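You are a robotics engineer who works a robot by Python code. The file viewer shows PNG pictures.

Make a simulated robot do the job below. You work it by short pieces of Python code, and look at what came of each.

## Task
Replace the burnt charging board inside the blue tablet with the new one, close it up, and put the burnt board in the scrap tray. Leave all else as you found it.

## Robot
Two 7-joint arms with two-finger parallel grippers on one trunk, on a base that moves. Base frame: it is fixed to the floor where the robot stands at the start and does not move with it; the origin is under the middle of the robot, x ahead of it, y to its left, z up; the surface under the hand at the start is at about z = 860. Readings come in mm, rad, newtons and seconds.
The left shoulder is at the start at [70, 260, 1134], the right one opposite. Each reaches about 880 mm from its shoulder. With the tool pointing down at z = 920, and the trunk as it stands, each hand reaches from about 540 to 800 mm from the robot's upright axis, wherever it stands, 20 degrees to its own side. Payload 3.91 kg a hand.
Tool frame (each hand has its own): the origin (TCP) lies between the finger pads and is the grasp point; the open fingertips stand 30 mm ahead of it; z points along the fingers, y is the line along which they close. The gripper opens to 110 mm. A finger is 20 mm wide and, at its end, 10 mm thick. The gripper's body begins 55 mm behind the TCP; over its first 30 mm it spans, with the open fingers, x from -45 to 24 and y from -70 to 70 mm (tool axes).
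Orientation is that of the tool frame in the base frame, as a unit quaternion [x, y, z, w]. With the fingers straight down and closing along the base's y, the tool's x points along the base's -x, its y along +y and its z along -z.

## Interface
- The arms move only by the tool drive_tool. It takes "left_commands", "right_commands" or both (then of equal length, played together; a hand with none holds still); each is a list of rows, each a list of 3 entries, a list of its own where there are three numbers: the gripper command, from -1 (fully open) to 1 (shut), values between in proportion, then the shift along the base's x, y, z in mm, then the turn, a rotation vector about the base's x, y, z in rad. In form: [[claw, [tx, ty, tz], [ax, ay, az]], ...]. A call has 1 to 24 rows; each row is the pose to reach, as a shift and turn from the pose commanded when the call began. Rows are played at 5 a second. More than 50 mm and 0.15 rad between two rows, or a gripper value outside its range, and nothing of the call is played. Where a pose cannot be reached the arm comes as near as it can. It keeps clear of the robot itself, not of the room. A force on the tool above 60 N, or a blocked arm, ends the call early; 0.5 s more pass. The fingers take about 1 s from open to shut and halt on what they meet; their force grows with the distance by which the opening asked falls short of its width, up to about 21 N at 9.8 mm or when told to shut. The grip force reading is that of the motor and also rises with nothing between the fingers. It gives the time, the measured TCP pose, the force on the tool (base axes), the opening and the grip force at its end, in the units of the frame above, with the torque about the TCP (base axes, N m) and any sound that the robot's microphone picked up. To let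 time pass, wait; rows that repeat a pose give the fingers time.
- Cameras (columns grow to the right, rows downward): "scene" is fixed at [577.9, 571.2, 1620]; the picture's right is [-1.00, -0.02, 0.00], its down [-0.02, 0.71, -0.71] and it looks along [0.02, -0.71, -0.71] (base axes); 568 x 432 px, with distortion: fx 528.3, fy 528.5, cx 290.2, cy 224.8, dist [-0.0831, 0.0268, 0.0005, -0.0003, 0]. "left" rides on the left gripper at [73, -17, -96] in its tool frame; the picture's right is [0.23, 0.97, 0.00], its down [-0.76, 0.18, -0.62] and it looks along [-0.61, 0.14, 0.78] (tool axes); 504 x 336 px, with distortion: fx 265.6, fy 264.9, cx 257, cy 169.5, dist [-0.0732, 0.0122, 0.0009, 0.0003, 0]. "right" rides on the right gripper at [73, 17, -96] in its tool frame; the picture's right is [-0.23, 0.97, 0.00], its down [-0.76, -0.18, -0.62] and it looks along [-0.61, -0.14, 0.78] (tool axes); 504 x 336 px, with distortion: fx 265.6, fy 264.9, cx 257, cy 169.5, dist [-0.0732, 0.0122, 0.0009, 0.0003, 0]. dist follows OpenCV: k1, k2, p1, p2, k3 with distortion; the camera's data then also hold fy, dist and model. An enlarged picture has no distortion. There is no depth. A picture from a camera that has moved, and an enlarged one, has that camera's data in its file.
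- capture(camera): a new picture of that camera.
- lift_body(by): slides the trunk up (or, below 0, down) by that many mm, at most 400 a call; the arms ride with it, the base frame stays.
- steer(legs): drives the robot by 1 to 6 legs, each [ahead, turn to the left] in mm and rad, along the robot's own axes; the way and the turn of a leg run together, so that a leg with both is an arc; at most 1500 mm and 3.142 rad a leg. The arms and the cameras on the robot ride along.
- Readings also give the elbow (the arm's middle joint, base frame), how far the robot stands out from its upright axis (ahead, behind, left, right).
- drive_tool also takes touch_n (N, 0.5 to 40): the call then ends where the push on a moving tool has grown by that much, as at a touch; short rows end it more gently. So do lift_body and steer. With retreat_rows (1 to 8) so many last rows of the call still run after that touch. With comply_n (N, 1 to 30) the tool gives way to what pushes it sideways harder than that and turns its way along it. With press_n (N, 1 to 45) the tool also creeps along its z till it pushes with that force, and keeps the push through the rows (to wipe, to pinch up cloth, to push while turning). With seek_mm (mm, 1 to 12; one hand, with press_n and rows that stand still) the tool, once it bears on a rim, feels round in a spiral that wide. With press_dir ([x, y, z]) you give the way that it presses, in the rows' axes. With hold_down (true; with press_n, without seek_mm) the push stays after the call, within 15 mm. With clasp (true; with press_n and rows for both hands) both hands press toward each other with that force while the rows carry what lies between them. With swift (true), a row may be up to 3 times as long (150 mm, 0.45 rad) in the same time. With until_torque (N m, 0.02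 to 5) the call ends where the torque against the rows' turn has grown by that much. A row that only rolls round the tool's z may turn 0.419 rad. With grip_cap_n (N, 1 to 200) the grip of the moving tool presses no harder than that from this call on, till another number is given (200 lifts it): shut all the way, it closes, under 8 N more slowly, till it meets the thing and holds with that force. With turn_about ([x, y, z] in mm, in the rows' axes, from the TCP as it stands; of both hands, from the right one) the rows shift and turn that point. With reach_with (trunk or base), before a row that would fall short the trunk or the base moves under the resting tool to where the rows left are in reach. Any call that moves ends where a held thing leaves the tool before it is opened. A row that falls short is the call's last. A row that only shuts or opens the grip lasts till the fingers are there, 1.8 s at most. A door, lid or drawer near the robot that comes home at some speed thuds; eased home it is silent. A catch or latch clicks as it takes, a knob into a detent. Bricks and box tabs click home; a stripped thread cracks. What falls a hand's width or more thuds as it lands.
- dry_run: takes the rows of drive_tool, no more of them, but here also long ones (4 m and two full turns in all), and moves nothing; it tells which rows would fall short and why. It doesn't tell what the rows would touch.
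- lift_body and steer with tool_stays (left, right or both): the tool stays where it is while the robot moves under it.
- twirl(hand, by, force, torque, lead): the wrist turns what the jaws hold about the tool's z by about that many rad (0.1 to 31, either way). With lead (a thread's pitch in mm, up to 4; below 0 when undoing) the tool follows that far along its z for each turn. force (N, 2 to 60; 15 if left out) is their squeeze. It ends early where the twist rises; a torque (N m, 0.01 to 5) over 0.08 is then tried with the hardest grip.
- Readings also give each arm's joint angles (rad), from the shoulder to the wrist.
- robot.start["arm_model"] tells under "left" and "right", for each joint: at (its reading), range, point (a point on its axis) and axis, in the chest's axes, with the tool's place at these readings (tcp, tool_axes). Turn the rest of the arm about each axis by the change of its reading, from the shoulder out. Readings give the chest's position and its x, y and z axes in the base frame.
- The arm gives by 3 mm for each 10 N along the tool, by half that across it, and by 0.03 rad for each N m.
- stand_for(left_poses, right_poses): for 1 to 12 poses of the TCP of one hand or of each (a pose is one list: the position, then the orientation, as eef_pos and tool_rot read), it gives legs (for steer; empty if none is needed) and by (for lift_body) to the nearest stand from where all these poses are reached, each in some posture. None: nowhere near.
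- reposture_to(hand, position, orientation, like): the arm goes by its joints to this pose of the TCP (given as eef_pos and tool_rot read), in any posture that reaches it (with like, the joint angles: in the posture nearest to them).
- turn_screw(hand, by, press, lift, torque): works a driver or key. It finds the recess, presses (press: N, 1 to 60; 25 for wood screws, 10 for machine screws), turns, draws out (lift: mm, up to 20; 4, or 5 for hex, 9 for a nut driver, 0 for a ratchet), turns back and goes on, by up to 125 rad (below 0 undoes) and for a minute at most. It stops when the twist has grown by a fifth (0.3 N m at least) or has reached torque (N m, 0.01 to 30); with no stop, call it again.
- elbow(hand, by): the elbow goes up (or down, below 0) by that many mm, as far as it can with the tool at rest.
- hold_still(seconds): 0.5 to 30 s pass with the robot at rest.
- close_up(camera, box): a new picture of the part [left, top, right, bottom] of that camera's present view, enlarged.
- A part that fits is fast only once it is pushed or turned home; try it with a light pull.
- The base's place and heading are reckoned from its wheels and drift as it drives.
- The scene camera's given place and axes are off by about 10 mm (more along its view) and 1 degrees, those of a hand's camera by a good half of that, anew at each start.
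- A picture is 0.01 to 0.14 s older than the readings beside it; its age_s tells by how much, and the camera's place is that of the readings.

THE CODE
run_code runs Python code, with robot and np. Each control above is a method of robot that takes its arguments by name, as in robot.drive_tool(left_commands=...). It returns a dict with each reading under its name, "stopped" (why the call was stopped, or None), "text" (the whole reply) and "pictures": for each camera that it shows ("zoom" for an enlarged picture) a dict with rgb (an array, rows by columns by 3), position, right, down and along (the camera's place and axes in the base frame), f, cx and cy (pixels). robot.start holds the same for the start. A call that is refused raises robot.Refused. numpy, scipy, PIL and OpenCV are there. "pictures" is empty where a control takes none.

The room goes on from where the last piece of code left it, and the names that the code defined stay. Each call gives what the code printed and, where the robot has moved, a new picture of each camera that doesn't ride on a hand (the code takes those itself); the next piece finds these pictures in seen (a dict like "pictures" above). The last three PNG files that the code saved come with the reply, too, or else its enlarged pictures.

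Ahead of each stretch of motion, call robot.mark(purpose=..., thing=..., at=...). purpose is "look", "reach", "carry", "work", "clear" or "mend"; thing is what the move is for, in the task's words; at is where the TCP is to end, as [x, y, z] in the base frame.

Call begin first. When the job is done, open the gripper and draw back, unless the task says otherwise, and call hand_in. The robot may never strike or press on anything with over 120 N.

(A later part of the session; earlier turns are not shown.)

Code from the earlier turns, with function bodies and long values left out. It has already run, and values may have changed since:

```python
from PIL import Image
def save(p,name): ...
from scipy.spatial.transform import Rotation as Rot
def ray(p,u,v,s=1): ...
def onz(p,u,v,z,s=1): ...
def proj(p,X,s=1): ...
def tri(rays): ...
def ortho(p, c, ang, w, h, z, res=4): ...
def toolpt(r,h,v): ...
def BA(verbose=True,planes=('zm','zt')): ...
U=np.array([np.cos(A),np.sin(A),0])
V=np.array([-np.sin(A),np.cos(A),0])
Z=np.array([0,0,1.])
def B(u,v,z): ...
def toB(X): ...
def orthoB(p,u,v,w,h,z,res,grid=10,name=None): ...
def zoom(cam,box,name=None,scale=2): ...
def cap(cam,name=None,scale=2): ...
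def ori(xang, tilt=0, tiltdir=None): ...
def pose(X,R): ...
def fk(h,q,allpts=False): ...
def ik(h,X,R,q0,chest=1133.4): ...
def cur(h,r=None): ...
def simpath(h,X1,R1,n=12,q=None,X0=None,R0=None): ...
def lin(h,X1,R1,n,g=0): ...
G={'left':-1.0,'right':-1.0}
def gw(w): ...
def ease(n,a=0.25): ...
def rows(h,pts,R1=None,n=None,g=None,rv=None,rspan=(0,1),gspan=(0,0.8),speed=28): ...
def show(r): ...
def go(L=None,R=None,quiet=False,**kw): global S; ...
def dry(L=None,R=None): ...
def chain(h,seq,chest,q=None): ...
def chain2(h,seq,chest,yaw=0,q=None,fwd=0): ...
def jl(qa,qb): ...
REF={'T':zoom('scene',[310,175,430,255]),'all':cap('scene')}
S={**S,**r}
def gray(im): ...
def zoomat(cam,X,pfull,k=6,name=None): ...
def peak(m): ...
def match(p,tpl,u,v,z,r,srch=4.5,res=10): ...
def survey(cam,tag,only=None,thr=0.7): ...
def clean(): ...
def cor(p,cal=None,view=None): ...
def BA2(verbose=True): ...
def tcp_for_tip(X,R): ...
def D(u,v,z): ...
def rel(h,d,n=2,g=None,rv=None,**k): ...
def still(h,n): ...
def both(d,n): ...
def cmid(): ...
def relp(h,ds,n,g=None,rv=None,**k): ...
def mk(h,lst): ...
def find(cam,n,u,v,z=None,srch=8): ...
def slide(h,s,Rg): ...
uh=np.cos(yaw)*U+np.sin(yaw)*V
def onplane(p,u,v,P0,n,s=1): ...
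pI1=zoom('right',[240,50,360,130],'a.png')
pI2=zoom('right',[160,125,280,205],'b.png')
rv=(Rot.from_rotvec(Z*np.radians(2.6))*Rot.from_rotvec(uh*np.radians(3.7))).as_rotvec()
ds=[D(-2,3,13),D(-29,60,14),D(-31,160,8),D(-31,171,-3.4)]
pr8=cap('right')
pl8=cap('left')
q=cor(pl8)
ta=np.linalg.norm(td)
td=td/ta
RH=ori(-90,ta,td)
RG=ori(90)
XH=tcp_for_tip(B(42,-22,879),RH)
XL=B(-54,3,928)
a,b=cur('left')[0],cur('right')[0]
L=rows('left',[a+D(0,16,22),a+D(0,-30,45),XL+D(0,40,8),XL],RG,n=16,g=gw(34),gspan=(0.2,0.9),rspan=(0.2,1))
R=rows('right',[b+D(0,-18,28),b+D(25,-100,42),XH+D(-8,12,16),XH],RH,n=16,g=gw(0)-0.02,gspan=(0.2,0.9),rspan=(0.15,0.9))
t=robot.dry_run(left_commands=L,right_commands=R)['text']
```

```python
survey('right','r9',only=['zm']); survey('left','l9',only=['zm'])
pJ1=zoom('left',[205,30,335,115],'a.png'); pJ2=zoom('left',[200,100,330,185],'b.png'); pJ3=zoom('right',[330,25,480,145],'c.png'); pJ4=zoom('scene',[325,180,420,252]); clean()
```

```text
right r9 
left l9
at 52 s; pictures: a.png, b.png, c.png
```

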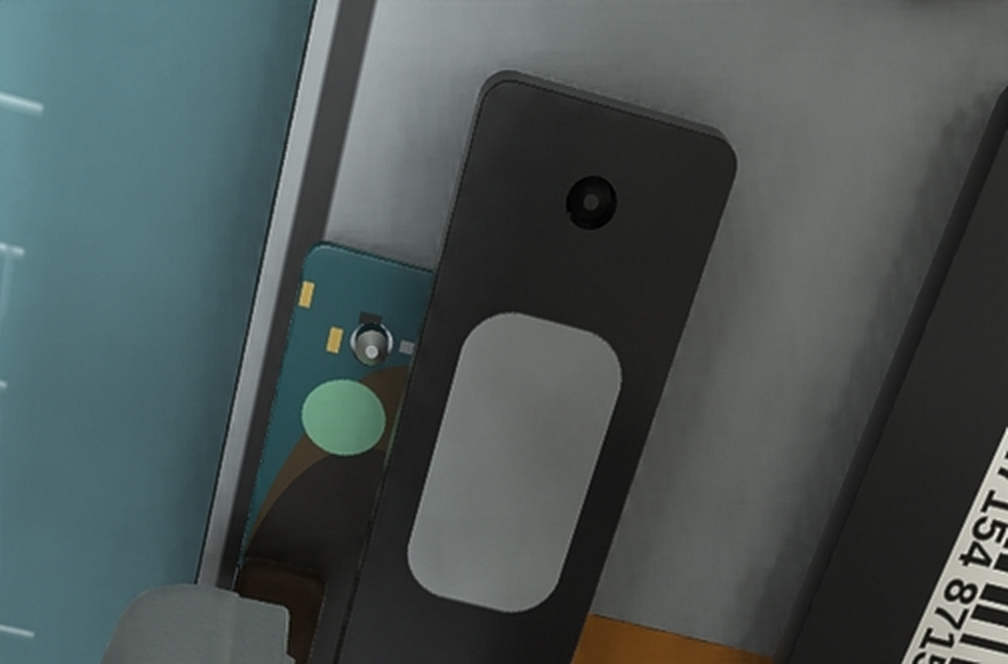

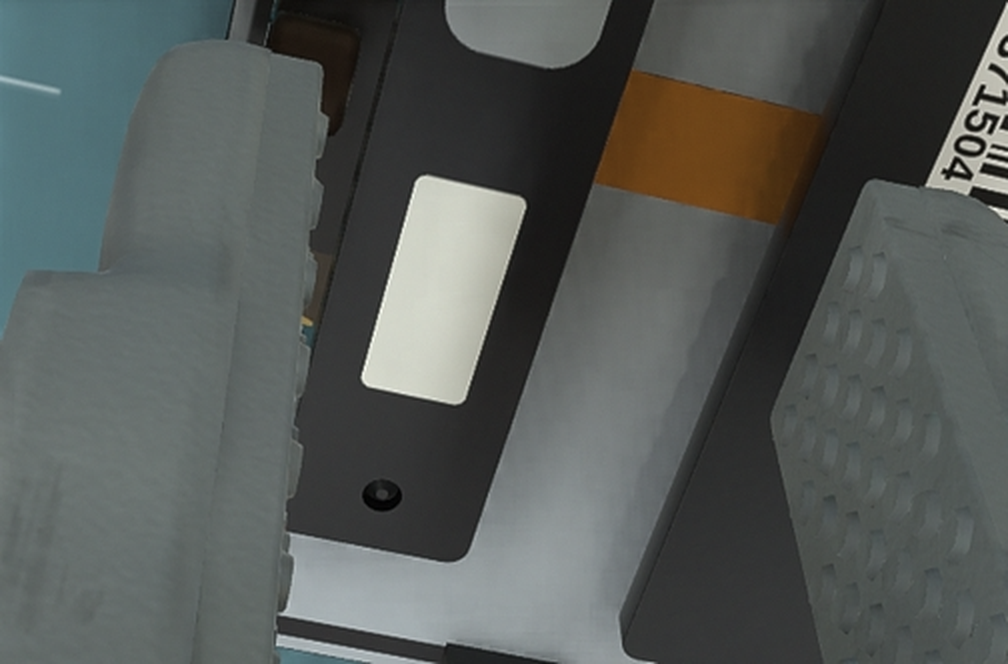

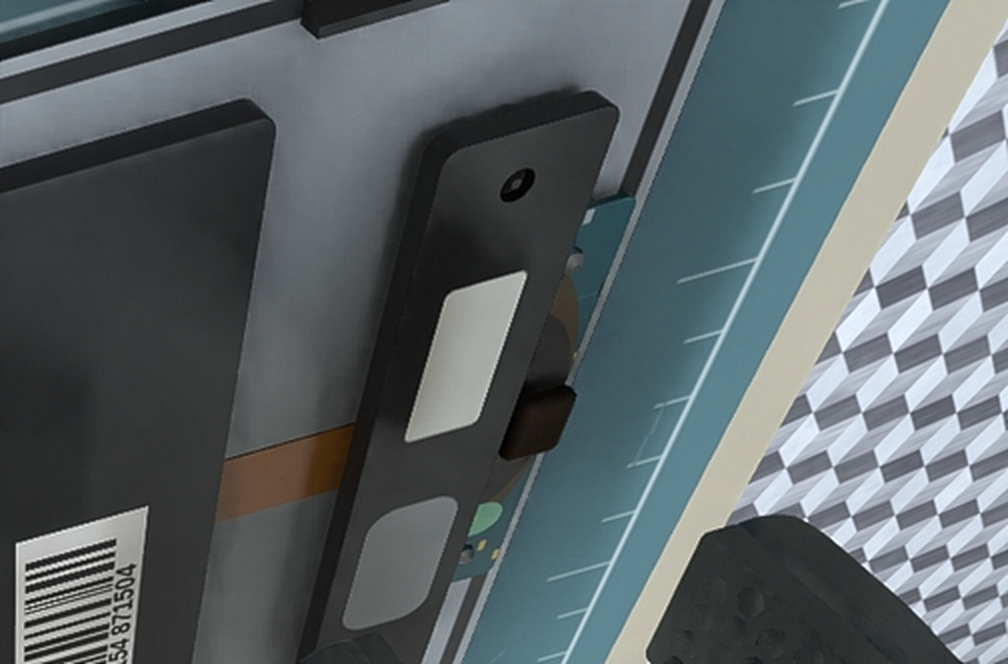

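```python
def T3(*o): 
    X,e=tri([ray(cor(p),u,v,2) for p,u,v in o]); return toB(X),np.round(e,2)
print('label near-right',T3((pJ2,359,385),(pJ3,528,269),(pI1,481,398)))
print('label far-right',T3((pJ2,464,407),(pJ3,447,290),(pI1,345,432)))
print('label far-left',T3((pJ2,529,197),(pJ3,403,444)))
print('hole R',T3((pJ2,382,495),(pJ3,518,184),(pI1,377,260)))
print('green',T3((pJ1,343,417),(pJ3,486,519)))
print('yel',T3((pJ1,307,294),(pJ3,496,553)))
print('board pinR',T3((pI1,596,400),(pJ3,575,265)))
print('batt corner',T3((pJ2,622,655),(pJ3,276,118)))
print('flex',T3((pJ2,777,223),(pJ3,226,459)))
orthoB(pJ4,-35,0,140,100,868.5,8,10,'a.png'); orthoB(pJ1,-55,25,60,50,868.5,16,5,'b.png'); orthoB(pI1,-55,-25,60,50,868.5,16,5,'c.png')
```

```text
label near-right (array([-59.16, -24.57, 869.01]), array([0.24, 0.29, 0.43]))
label far-right (array([-50.3 , -24.74, 868.93]), array([0.36, 0.15, 0.47]))
label far-left (array([-50.03,  -4.56, 869.03]), array([0., 0.]))
hole R (array([-54.73, -35.21, 869.  ]), array([0.23, 0.15, 0.34]))
green (array([-67.31,  16.46, 865.97]), array([0.3, 0.3]))
yel (array([-71.53,  24.4 , 865.46]), array([0.01, 0.01]))
board pinR (array([-66.95, -20.8 , 866.07]), array([0.04, 0.04]))
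batt corner (array([-28.49, -48.81, 867.84]), array([0.03, 0.03]))
flex (array([-29.89,  -4.9 , 864.35]), array([1.11, 1.11]))
at 52 s; pictures: a.png, b.png, c.png
```

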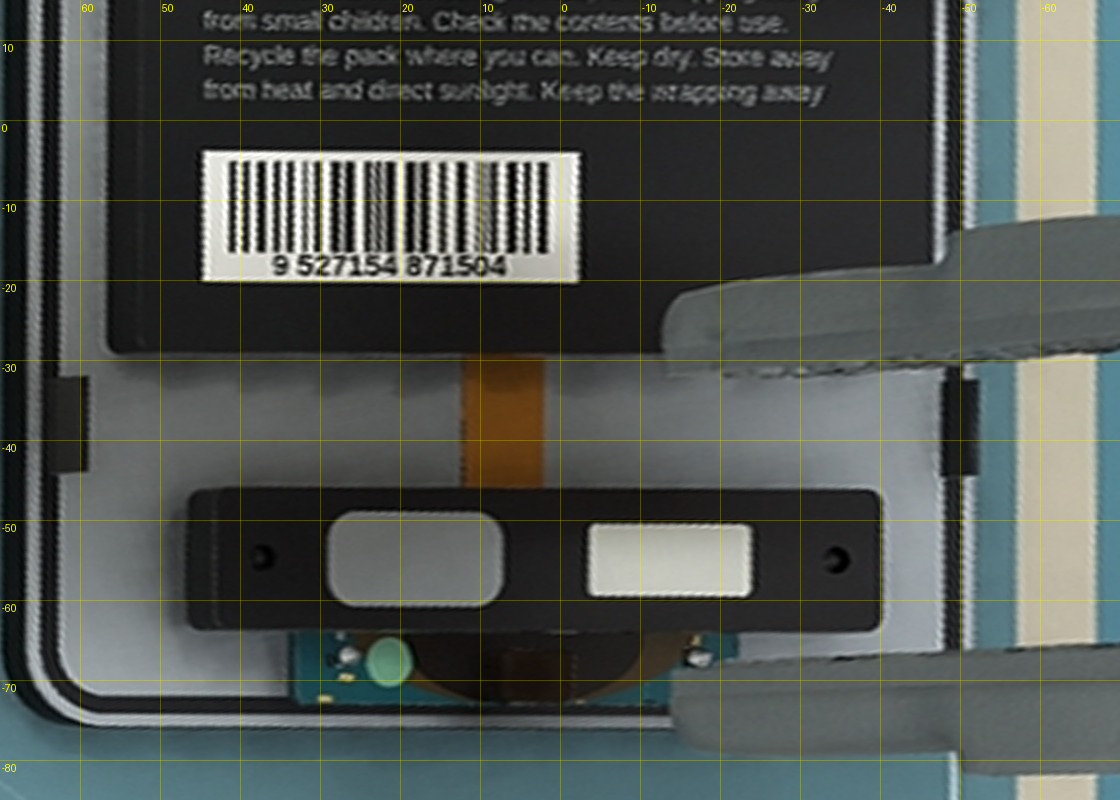

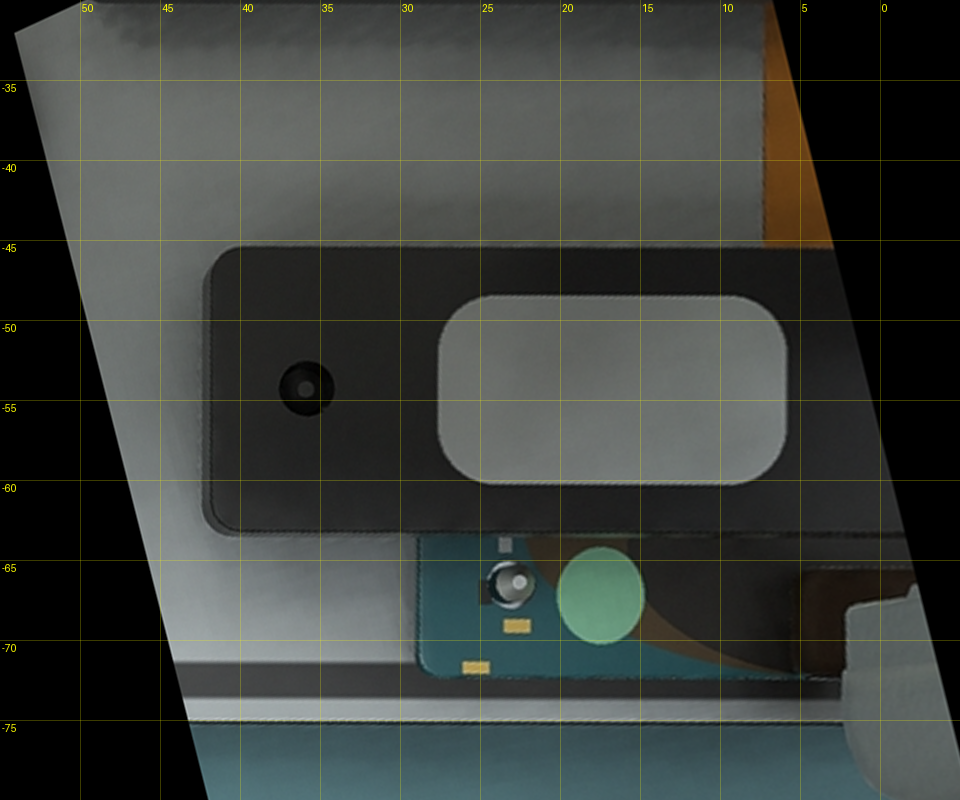

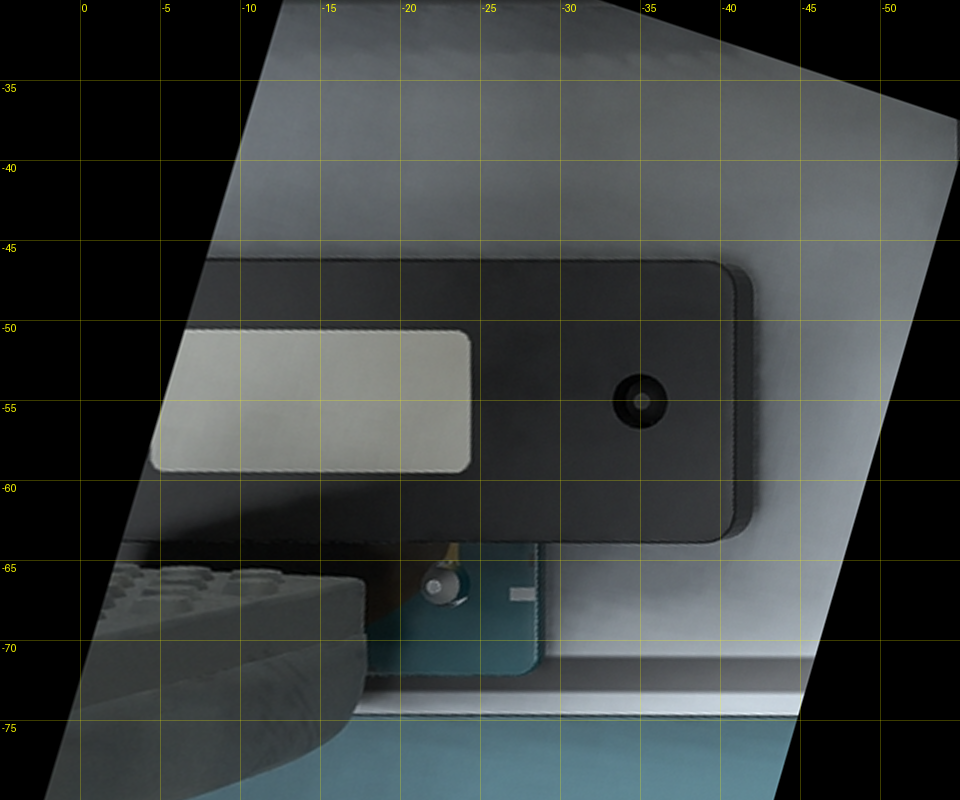

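```python
from scipy.spatial import cKDTree
OVR={}
def cur(h,r=None):
    if r is None and h in OVR: return OVR[h]
    r=r or S; return np.array(r[h+'_eef_pos'],float),Rot.from_quat(r[h+'_tool_rot'])
_go=go
def go(L=None,R=None,**kw):
    if L is not None: OVR.pop('left',None)
    if R is not None: OVR.pop('right',None)
    return _go(L,R,**kw)
def boxpts(x,y,z,s=5):
    g=np.stack(np.meshgrid(*[np.linspace(a,b,max(2,int((b-a)/s)+1)) for a,b in (x,y,z)]),-1).reshape(-1,3)
    m=np.zeros(len(g),bool)
    for i,(a,b) in enumerate((x,y,z)): m|=(g[:,i]==a)|(g[:,i]==b)
    return g[m]
def handpts(h,w):
    c=-17 if h=='left' else 17
    P=[boxpts((-11,11),(w/2,w/2+13),(-55,30)),boxpts((-11,11),(-w/2-13,-w/2),(-55,30)),boxpts((-14,14),(-w/2-16,w/2+16),(-80,-42)),boxpts((-24,24),(-57,57),(-125,-55)),boxpts((-45,-24),(-18,18),(-135,-80)),boxpts((60,103),(c-22,c+22),(-128,-85)),boxpts((40,90),(c-10,c+10),(-150,-110))]
    a=np.linspace(0,6.28,50)
    for z in range(-170,-124,5): P.append(np.c_[45*np.cos(a),45*np.sin(a),0*a+z])
    for e in np.linspace(-0.5,1.2,12): P.append(np.c_[66*np.cos(e)*np.cos(a),66*np.cos(e)*np.sin(a),0*a-195-66*np.sin(e)])
    return np.vstack(P)
def clear(L=None,R=None):
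    n=len(L or R); out=[]
    for k in range(n):
        Q=[]
        for h,rw in (('left',L),('right',R)):
            X,Rr=cur(h); g,d,rv=rw[k] if rw else (G[h],[0,0,0],[0,0,0])
            Q.append((Rot.from_rotvec(rv)*Rr).apply(handpts(h,55*(1-g)))+X+d)
        out.append(int(cKDTree(Q[0]).query(Q[1])[0].min()))
    return out
print('now',clear(still('left',1)))
OVR['left']=(cur('left',S)[0]+D(-0.8,-4.0,0.5),ori(90.3,2.1,-V)); 
X,Rr=cur('right',S); OVR['right']=(X+D(0.7,4.0,-0.4),Rot.from_rotvec(D(-0.017,0,-0.012))*Rr)
td=(-V*27+U*7); ta=np.linalg.norm(td); td=td/ta
RH=ori(-90,ta,td); RG=ori(0)
low=min(RH.apply([x,y,0])[2] for x in(-10,10) for y in (-10,10)); print('low',low)
XH=tcp_for_tip(B(40,-20,868-low+2.5),RH); XL=B(-54.6,0.5,912)
a,b=cur('left')[0],cur('right')[0]
L=rows('left',[a+D(-6,10,4),XL+D(-3,4,12),XL],RG,n=16,g=gw(91),gspan=(0.55,0.95),rspan=(0.05,1)); R=rows('right',[b+D(3,-10,4),XH],RH,n=6); R+=[R[-1]]*10
print(clear(L,R)); dry(L,R); print(np.max(np.linalg.norm(np.diff([r[2] for r in L],axis=0),axis=1)))
print(clear([[L[-1][0],(np.array(L[-1][1])-[0,0,17]).tolist(),L[-1][2]]],R[-1:]))
```

```text
now [1]
low -5.702491114707708
[1, 2, 5, 9, 13, 17, 18, 17, 13, 9, 7, 12, 17, 21, 23, 24]
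every row is in reach
0.13827775125316086
[24]
at 52 s; pictures: scene
```

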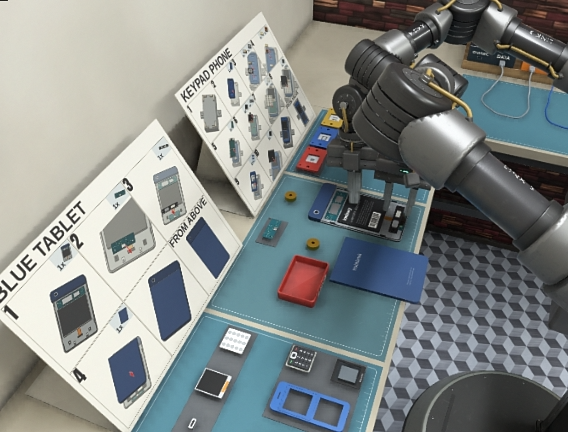

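```python
L=rows('left',[a+D(-8,14,4),XL+D(-7,10,13),XL],RG,n=16,g=gw(91),gspan=(0.6,0.97),rspan=(0.05,1)); print(clear(L,R))
robot.mark(purpose='reach',thing='speaker bar over the burnt charging board',at=B(-54.6,0.5,895).tolist())
r=go(L,R)
pl10=cap('left','a.png'); pr10=cap('right','b.png'); pK=zoom('scene',[325,180,420,252],'c.png'); clean()
```

```text
[1, 2, 6, 11, 16, 19, 22, 22, 19, 14, 11, 14, 18, 22, 24, 24]
t 55.4 stopped: None
left tcp [-53.81   0.42 912.9 ] tip [-53.81   0.42 882.9 ] xang -0.40 lean [0. 0.] F [-0.76  0.06  0.2 ] T [-0.    0.01  0.  ] w 89.5 gf 0.3
right tcp [ 45.23 -35.63 902.  ] tip [ 41.61 -22.04 875.5 ] xang -91.91 lean [  6.92 -25.95] F [ 0.54 -0.66 -0.3 ] T [ 0.01 -0.04 -0.01] w 0.0 gf 16.5
  >> left joints allow a turn about the tool's z of: [2.443, -2.618]
  >> right joints allow a turn about the tool's z of: [1.92, -4.538]
at 55 s; pictures: scene, a.png, b.png, c.png
```

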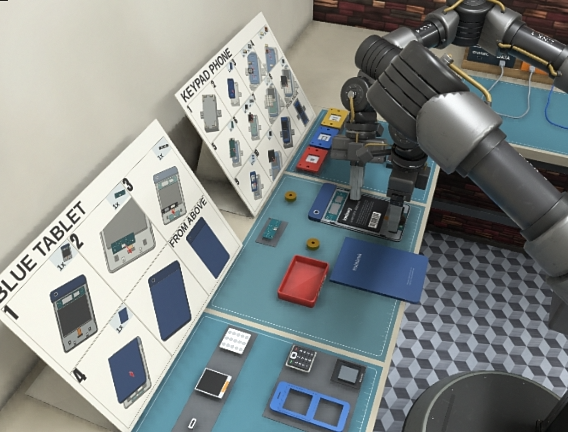

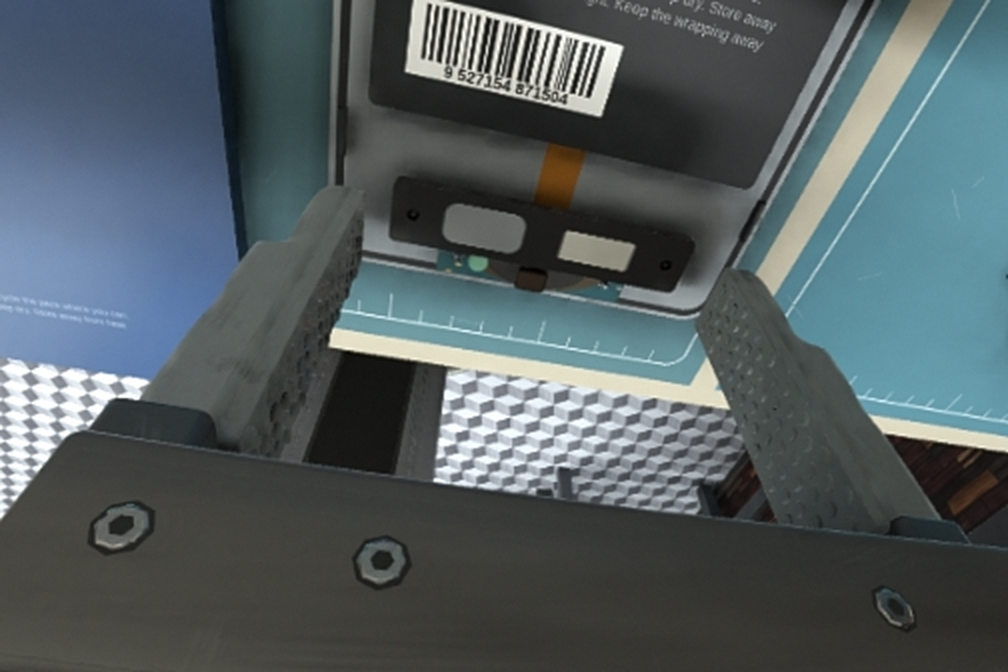

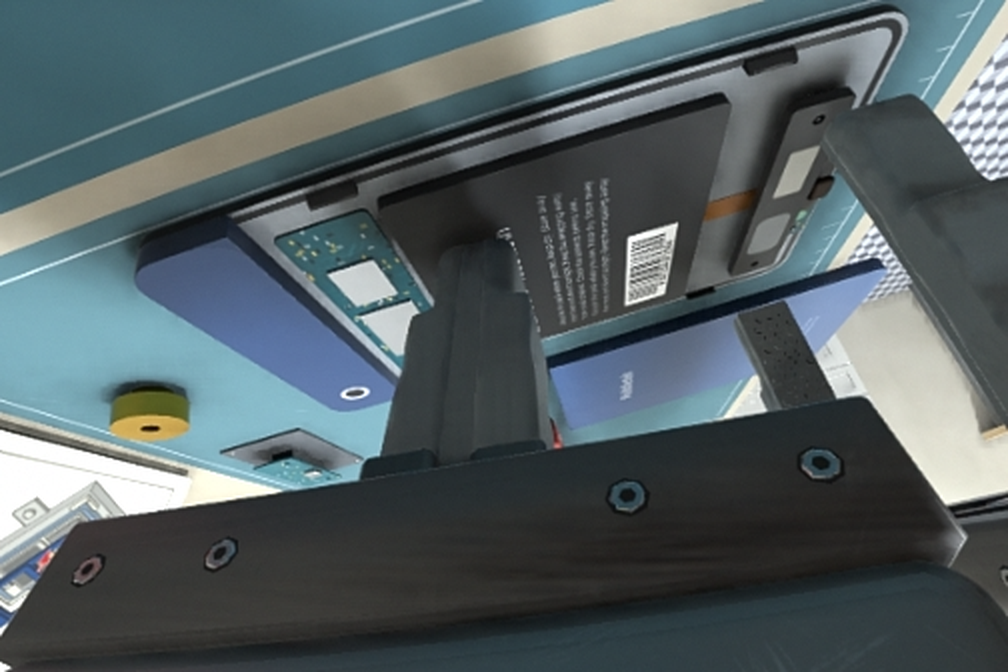

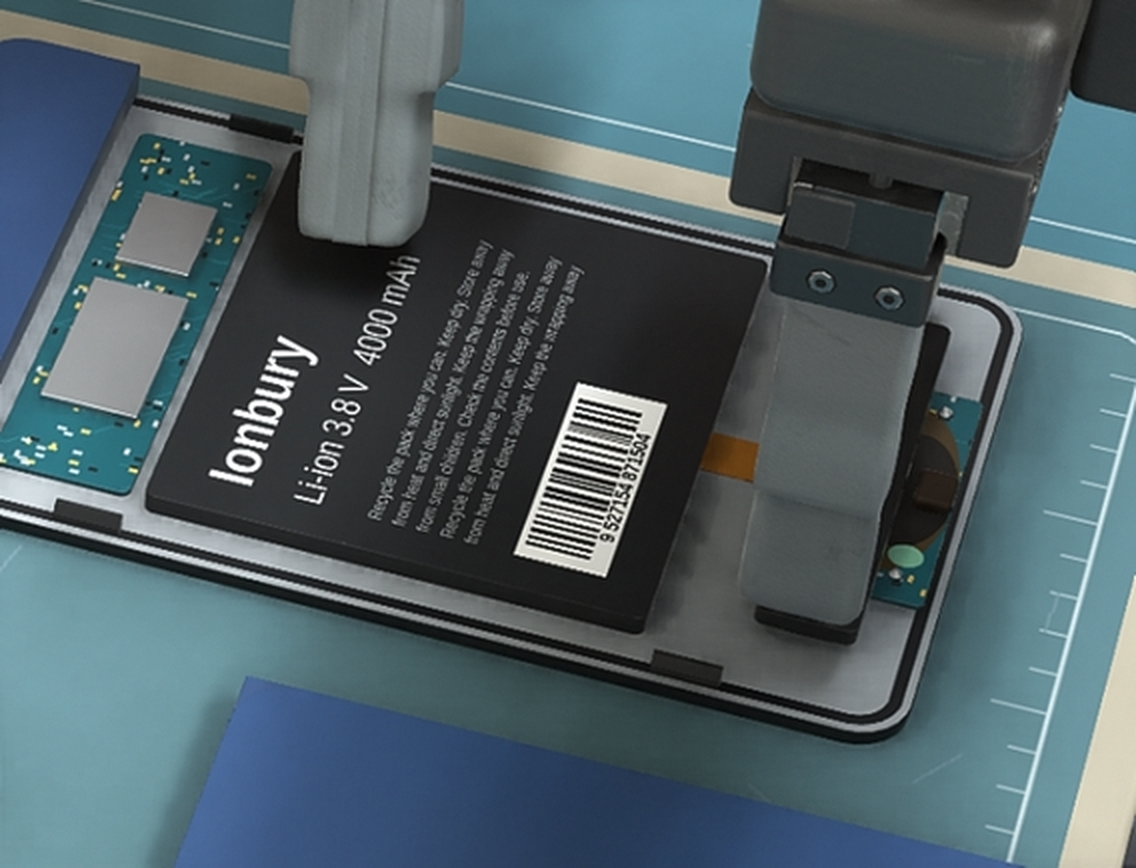

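```python
pK1=zoom('left',[185,70,285,140],'a.png'); pK2=zoom('left',[270,100,370,167],'b.png'); pK3=zoom('left',[190,0,330,90],'c.png'); clean()
```

```text
at 55 s; pictures: a.png, b.png, c.png
```

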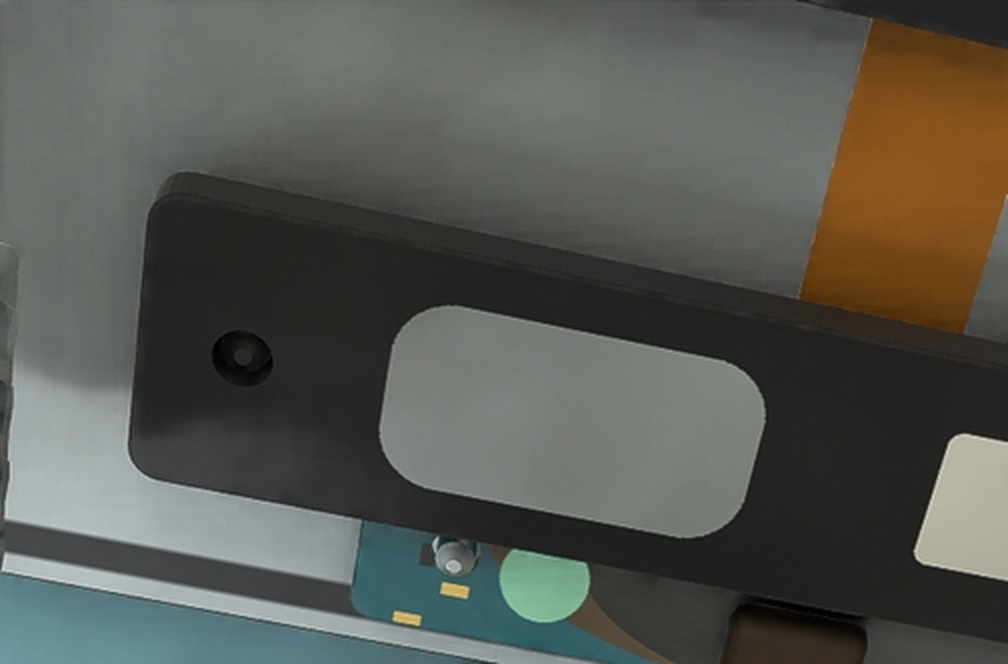

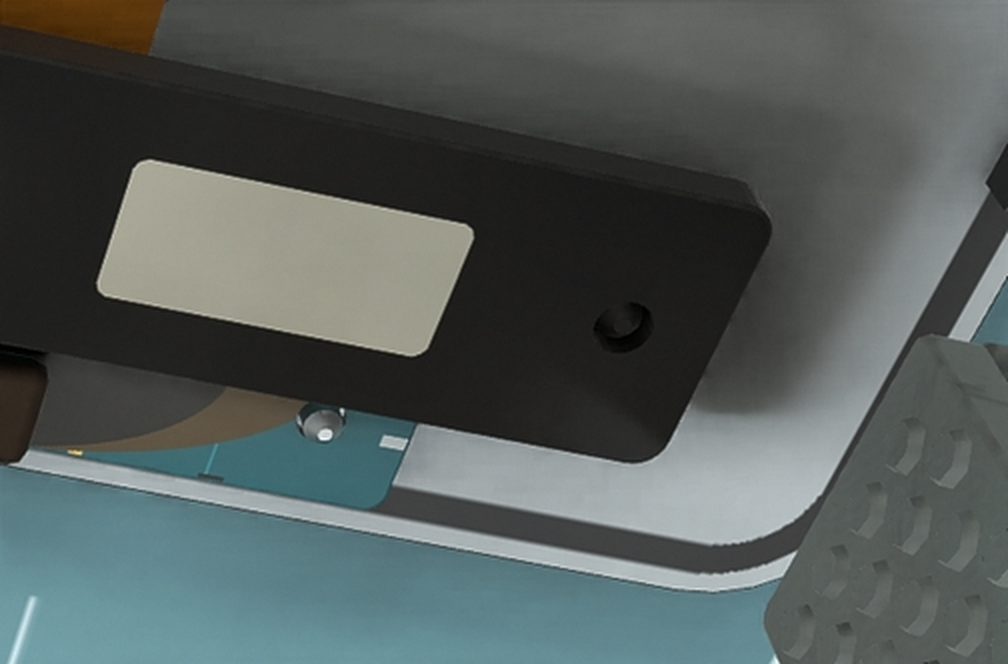

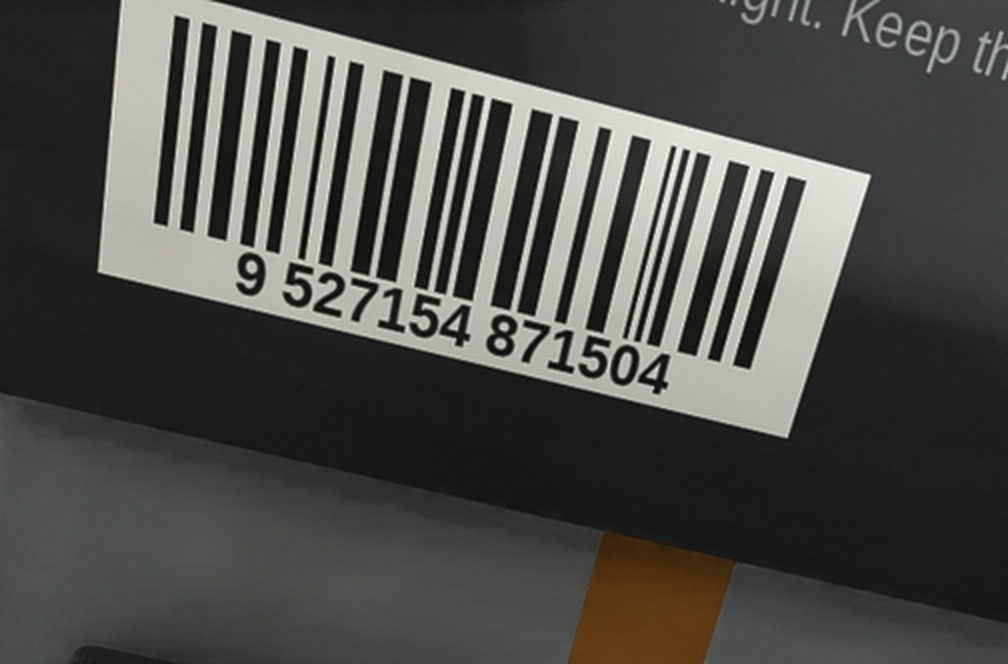

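```python
def oz(p,u,v,z): return toB(onz(cor(p),u,v,z,2))
for z in (868,869,870): 
    a,b=oz(pK1,242,358,z),oz(pK2,623,327,z); print(z,a,b,(a+b)/2,np.linalg.norm(a-b))
print('holeL',T3((pK1,242,358),(pJ1,591,202)),'holeR',T3((pK2,623,327),(pJ2,382,495),(pJ3,518,184),(pI1,377,260)))
print('pinL tip',T3((pK1,453,566),(pJ1,371,351)),'pinR tip',T3((pK2,325,435),(pI1,596,400),(pJ3,575,265)))
print('yel',T3((pK1,406,619),(pJ1,307,294),(pJ3,496,553)),'white',T3((pK2,393,442),(pI1,590,318),(pJ3,589,216)))
print('barcode NR',T3((pK3,788,438),(pJ3,148,505),(pI2,653,161)),'FR',T3((pK3,871,174),(pJ3,15,542),(pI2,441,213)))
```

```text
868 [-56.99  35.66 868.  ] [-57.27 -36.31 868.  ] [-57.13  -0.33 868.  ] 71.96629652482943
869 [-56.47  35.57 869.  ] [-56.75 -35.84 869.  ] [-56.61  -0.14 869.  ] 71.41209578649018
870 [-55.95  35.48 870.  ] [-56.24 -35.38 870.  ] [-56.09   0.05 870.  ] 70.85789504815094
holeL (array([-54.98,  35.92, 871.32]), array([0.62, 0.62])) holeR (array([-55.08, -35.24, 869.5 ]), array([1.26, 0.57, 0.74, 0.13]))
pinL tip (array([-66.69,  22.34, 869.59]), array([0.59, 0.59])) pinR tip (array([-67.06, -21.52, 867.45]), array([1.25, 0.25, 1.03]))
yel (array([-72.01,  24.29, 866.16]), array([1.25, 0.55, 0.82])) white (array([-67.65, -26.33, 866.06]), array([1.12, 0.29, 0.88]))
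barcode NR (array([-20.87,  -5.14, 867.9 ]), array([1.07, 0.93, 0.16])) FR (array([ -4.8 ,  -5.2 , 867.71]), array([0.99, 0.89, 0.14]))
at 55 s; pictures: none, as the robot has not moved
```

```python
XL=B(-55.6,0.2,895.4)
L=rows('left',[XL],RG,n=5); R=rel('right',D(0,0,-6),5)
r=go(L,R)
zoom('left',[165,85,265,152],'a.png'); zoom('right',[370,20,470,90],'b.png'); zoom('scene',[345,195,440,267],'c.png'); clean()
```

```text
t 56.7 stopped: None
left tcp [-55.78   2.19 895.  ] tip [-55.78   2.19 865.  ] xang 0.07 lean [0. 0.] F [0.25 0.19 0.1 ] T [-0.03  0.04 -0.02] w 89.5 gf 0.0
right tcp [ 45.2  -34.58 899.8 ] tip [ 41.55 -20.92 873.34] xang -91.86 lean [  6.96 -26.1 ] F [-1.23 -0.1   4.5 ] T [ 0.04  0.   -0.01] w 0.0 gf 15.7
  >> left joints allow a turn about the tool's z of: [2.443, -2.618]
  >> right joints allow a turn about the tool's z of: [1.92, -4.538]
at 57 s; pictures: scene, a.png, b.png, c.png
```

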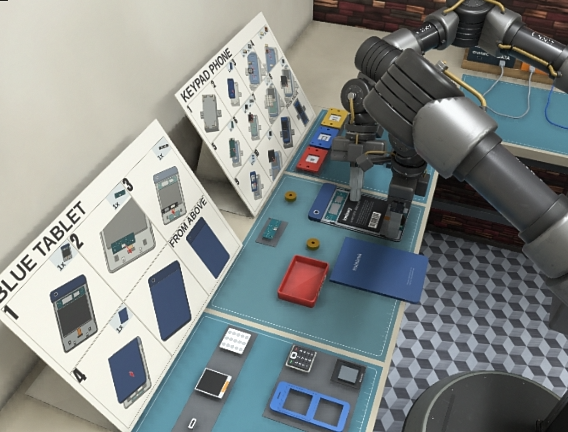

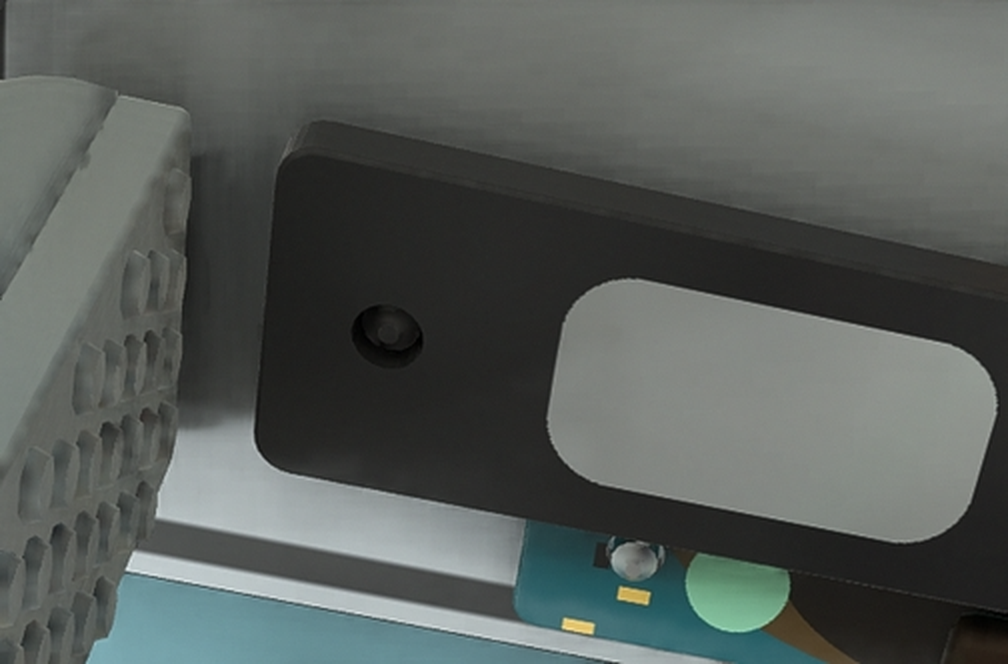

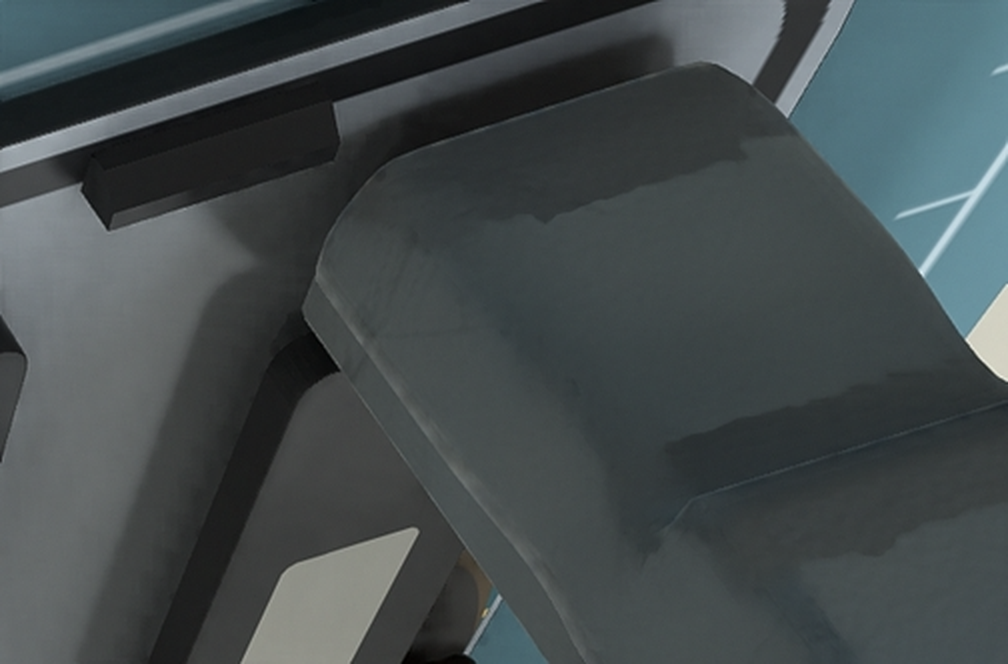

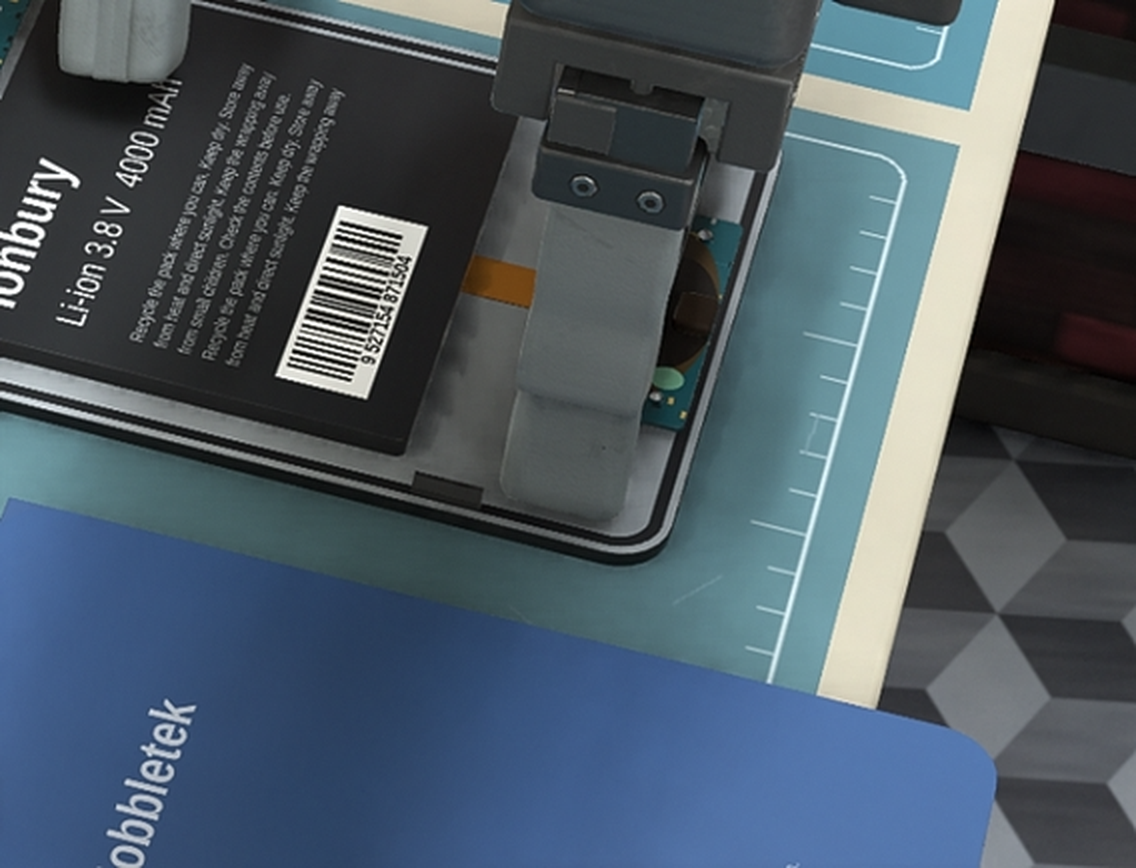

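```python
p=zoom('left',[165,85,265,152]); hl=oz(p,388,336,869.8); print(hl)
dv=(hl[1]-35.45)-toB(cur('left')[0])[1]; print('dv',dv)
L=mk('',[(gw(84),D(0,dv,0),[0,0,0])]+[(gw(70),D(0,dv,0),[0,0,0])]*3); R=rel('right',D(0,0,-3.5),4)
r=go(L,R)
REF['spk_grip']=[zoom('left',b) for b in ([165,85,265,152],[270,110,370,177],[190,0,330,90])]; SSP=dict(S)
robot.mark(purpose='work',thing='speaker bar',at=(cur('left')[0]+[0,0,9]).tolist())
r=go(rel('left',D(0,0,9),6))
cap('left','a.png'); zoom('right',[330,0,490,130],'b.png'); zoom('scene',[345,195,440,267],'c.png'); clean()
```

```text
[-55.05  35.29 869.8 ]
dv -2.3494617225879093
t 57.6 stopped: None
left tcp [-57.2    1.72 895.1 ] tip [-57.2    1.72 865.1 ] xang 0.07 lean [0. 0.] F [ 0.69  2.34 -0.3 ] T [-0.02  0.02 -0.06] w 83.5 gf 20.7
right tcp [ 45.01 -34.65 899.7 ] tip [ 41.48 -20.92 873.26] xang -91.81 lean [  6.74 -26.21] F [-1.36 -1.93 12.7 ] T [-0.01 -0.03 -0.04] w 0.0 gf 16.5
  >> left joints allow a turn about the tool's z of: [2.443, -2.618]
  >> right joints allow a turn about the tool's z of: [1.92, -4.538]
t 59.7 stopped: None
left tcp [-56.94  -1.26 903.8 ] tip [-56.94  -1.26 873.8 ] xang 0.07 lean [0. 0.] F [-0.41 -0.03 -0.3 ] T [0.03 0.01 0.01] w 83.5 gf 21.0
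right tcp [ 45.01 -34.65 899.7 ] tip [ 41.41 -20.9  873.28] xang -91.66 lean [  6.87 -26.26] F [-0.85 -0.6  12.6 ] T [ 0.08 -0.04  0.02] w 0.0 gf 16.7
  >> left joints allow a turn about the tool's z of: [2.443, -2.618]
  >> heard: pop
at 60 s; pictures: scene, a.png, b.png, c.png
```

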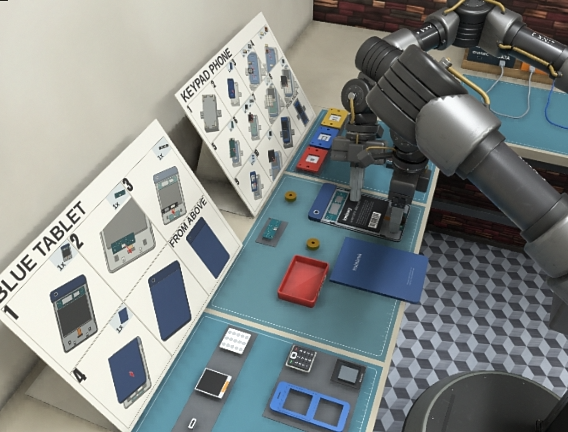

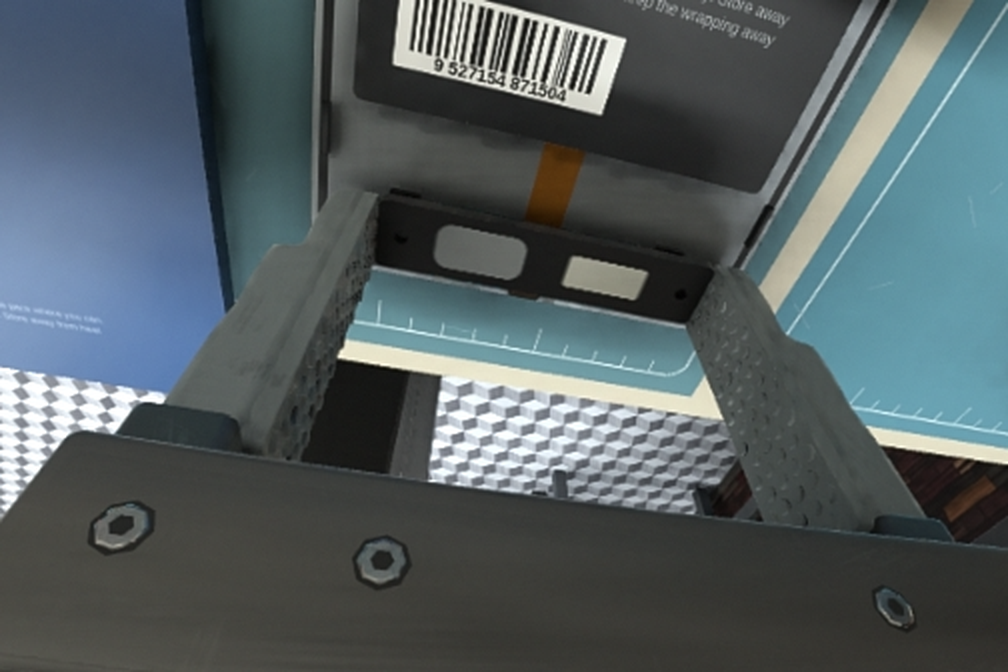

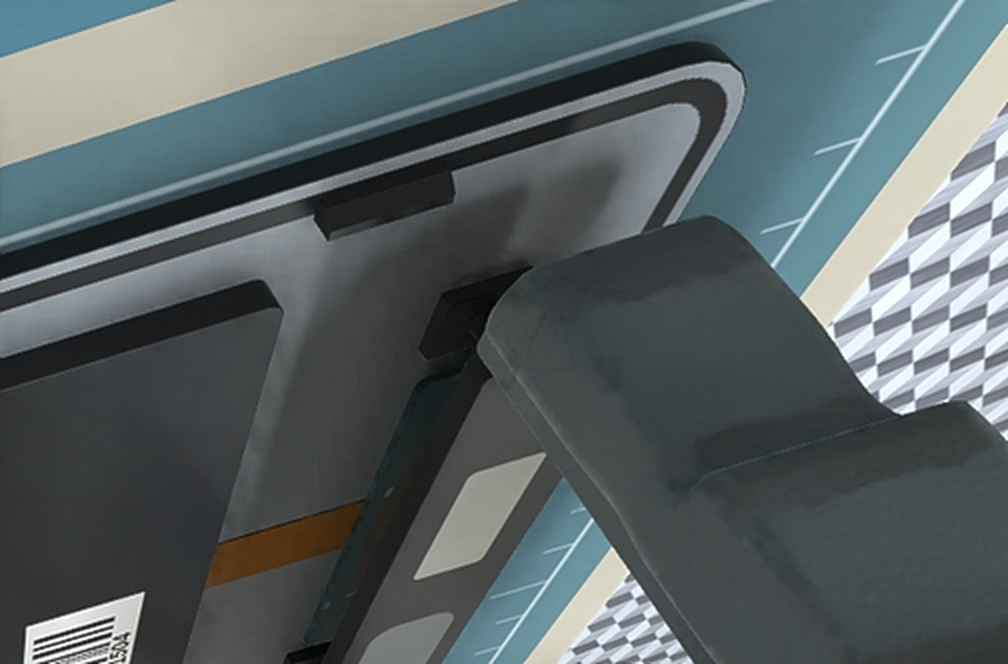

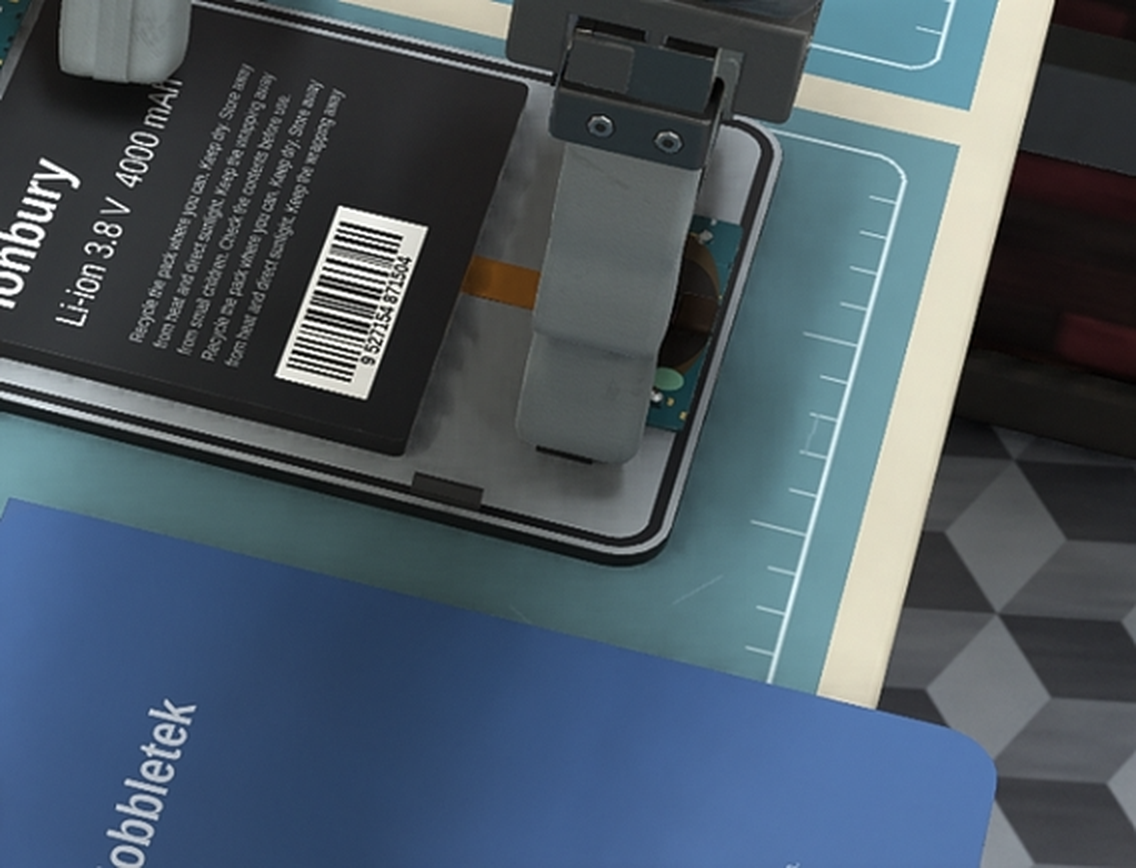

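```python
REF['spk_up']=[zoom('left',b) for b in ([165,85,265,152],[270,110,370,177],[190,0,330,90])]; SSU=dict(S)
XP=B(-50,142,897.6)
robot.mark(purpose='carry',thing='speaker bar',at=XP.tolist())
a=cur('left')[0]
L=rows('left',[a+D(0,25,10),XP+D(0,-12,12),XP],RG,n=9); print(clear(L))
r=go(L)
SPP=dict(S)
cap('left','a.png'); pN1=zoom('right',[350,25,470,145],'b.png'); pN2=zoom('scene',[345,195,440,267],'c.png'); clean()
```

```text
[28, 28, 31, 49, 75, 101, 117, 123, 125]
t 62.0 stopped: None
left tcp [-47.85 142.76 897.1 ] tip [-47.85 142.76 867.1 ] xang 0.07 lean [0. 0.] F [ 0.51  0.7  -0.4 ] T [ 0.   -0.01 -0.04] w 83.5 gf 21.5
right tcp [ 45.01 -34.65 899.7 ] tip [ 41.39 -20.9  873.28] xang -91.49 lean [  6.91 -26.26] F [-1.01 -0.76 12.6 ] T [ 0.08 -0.01  0.03] w 0.0 gf 16.2
  >> left joints allow a turn about the tool's z of: [3.491, -2.618]
at 62 s; pictures: scene, a.png, b.png, c.png
```

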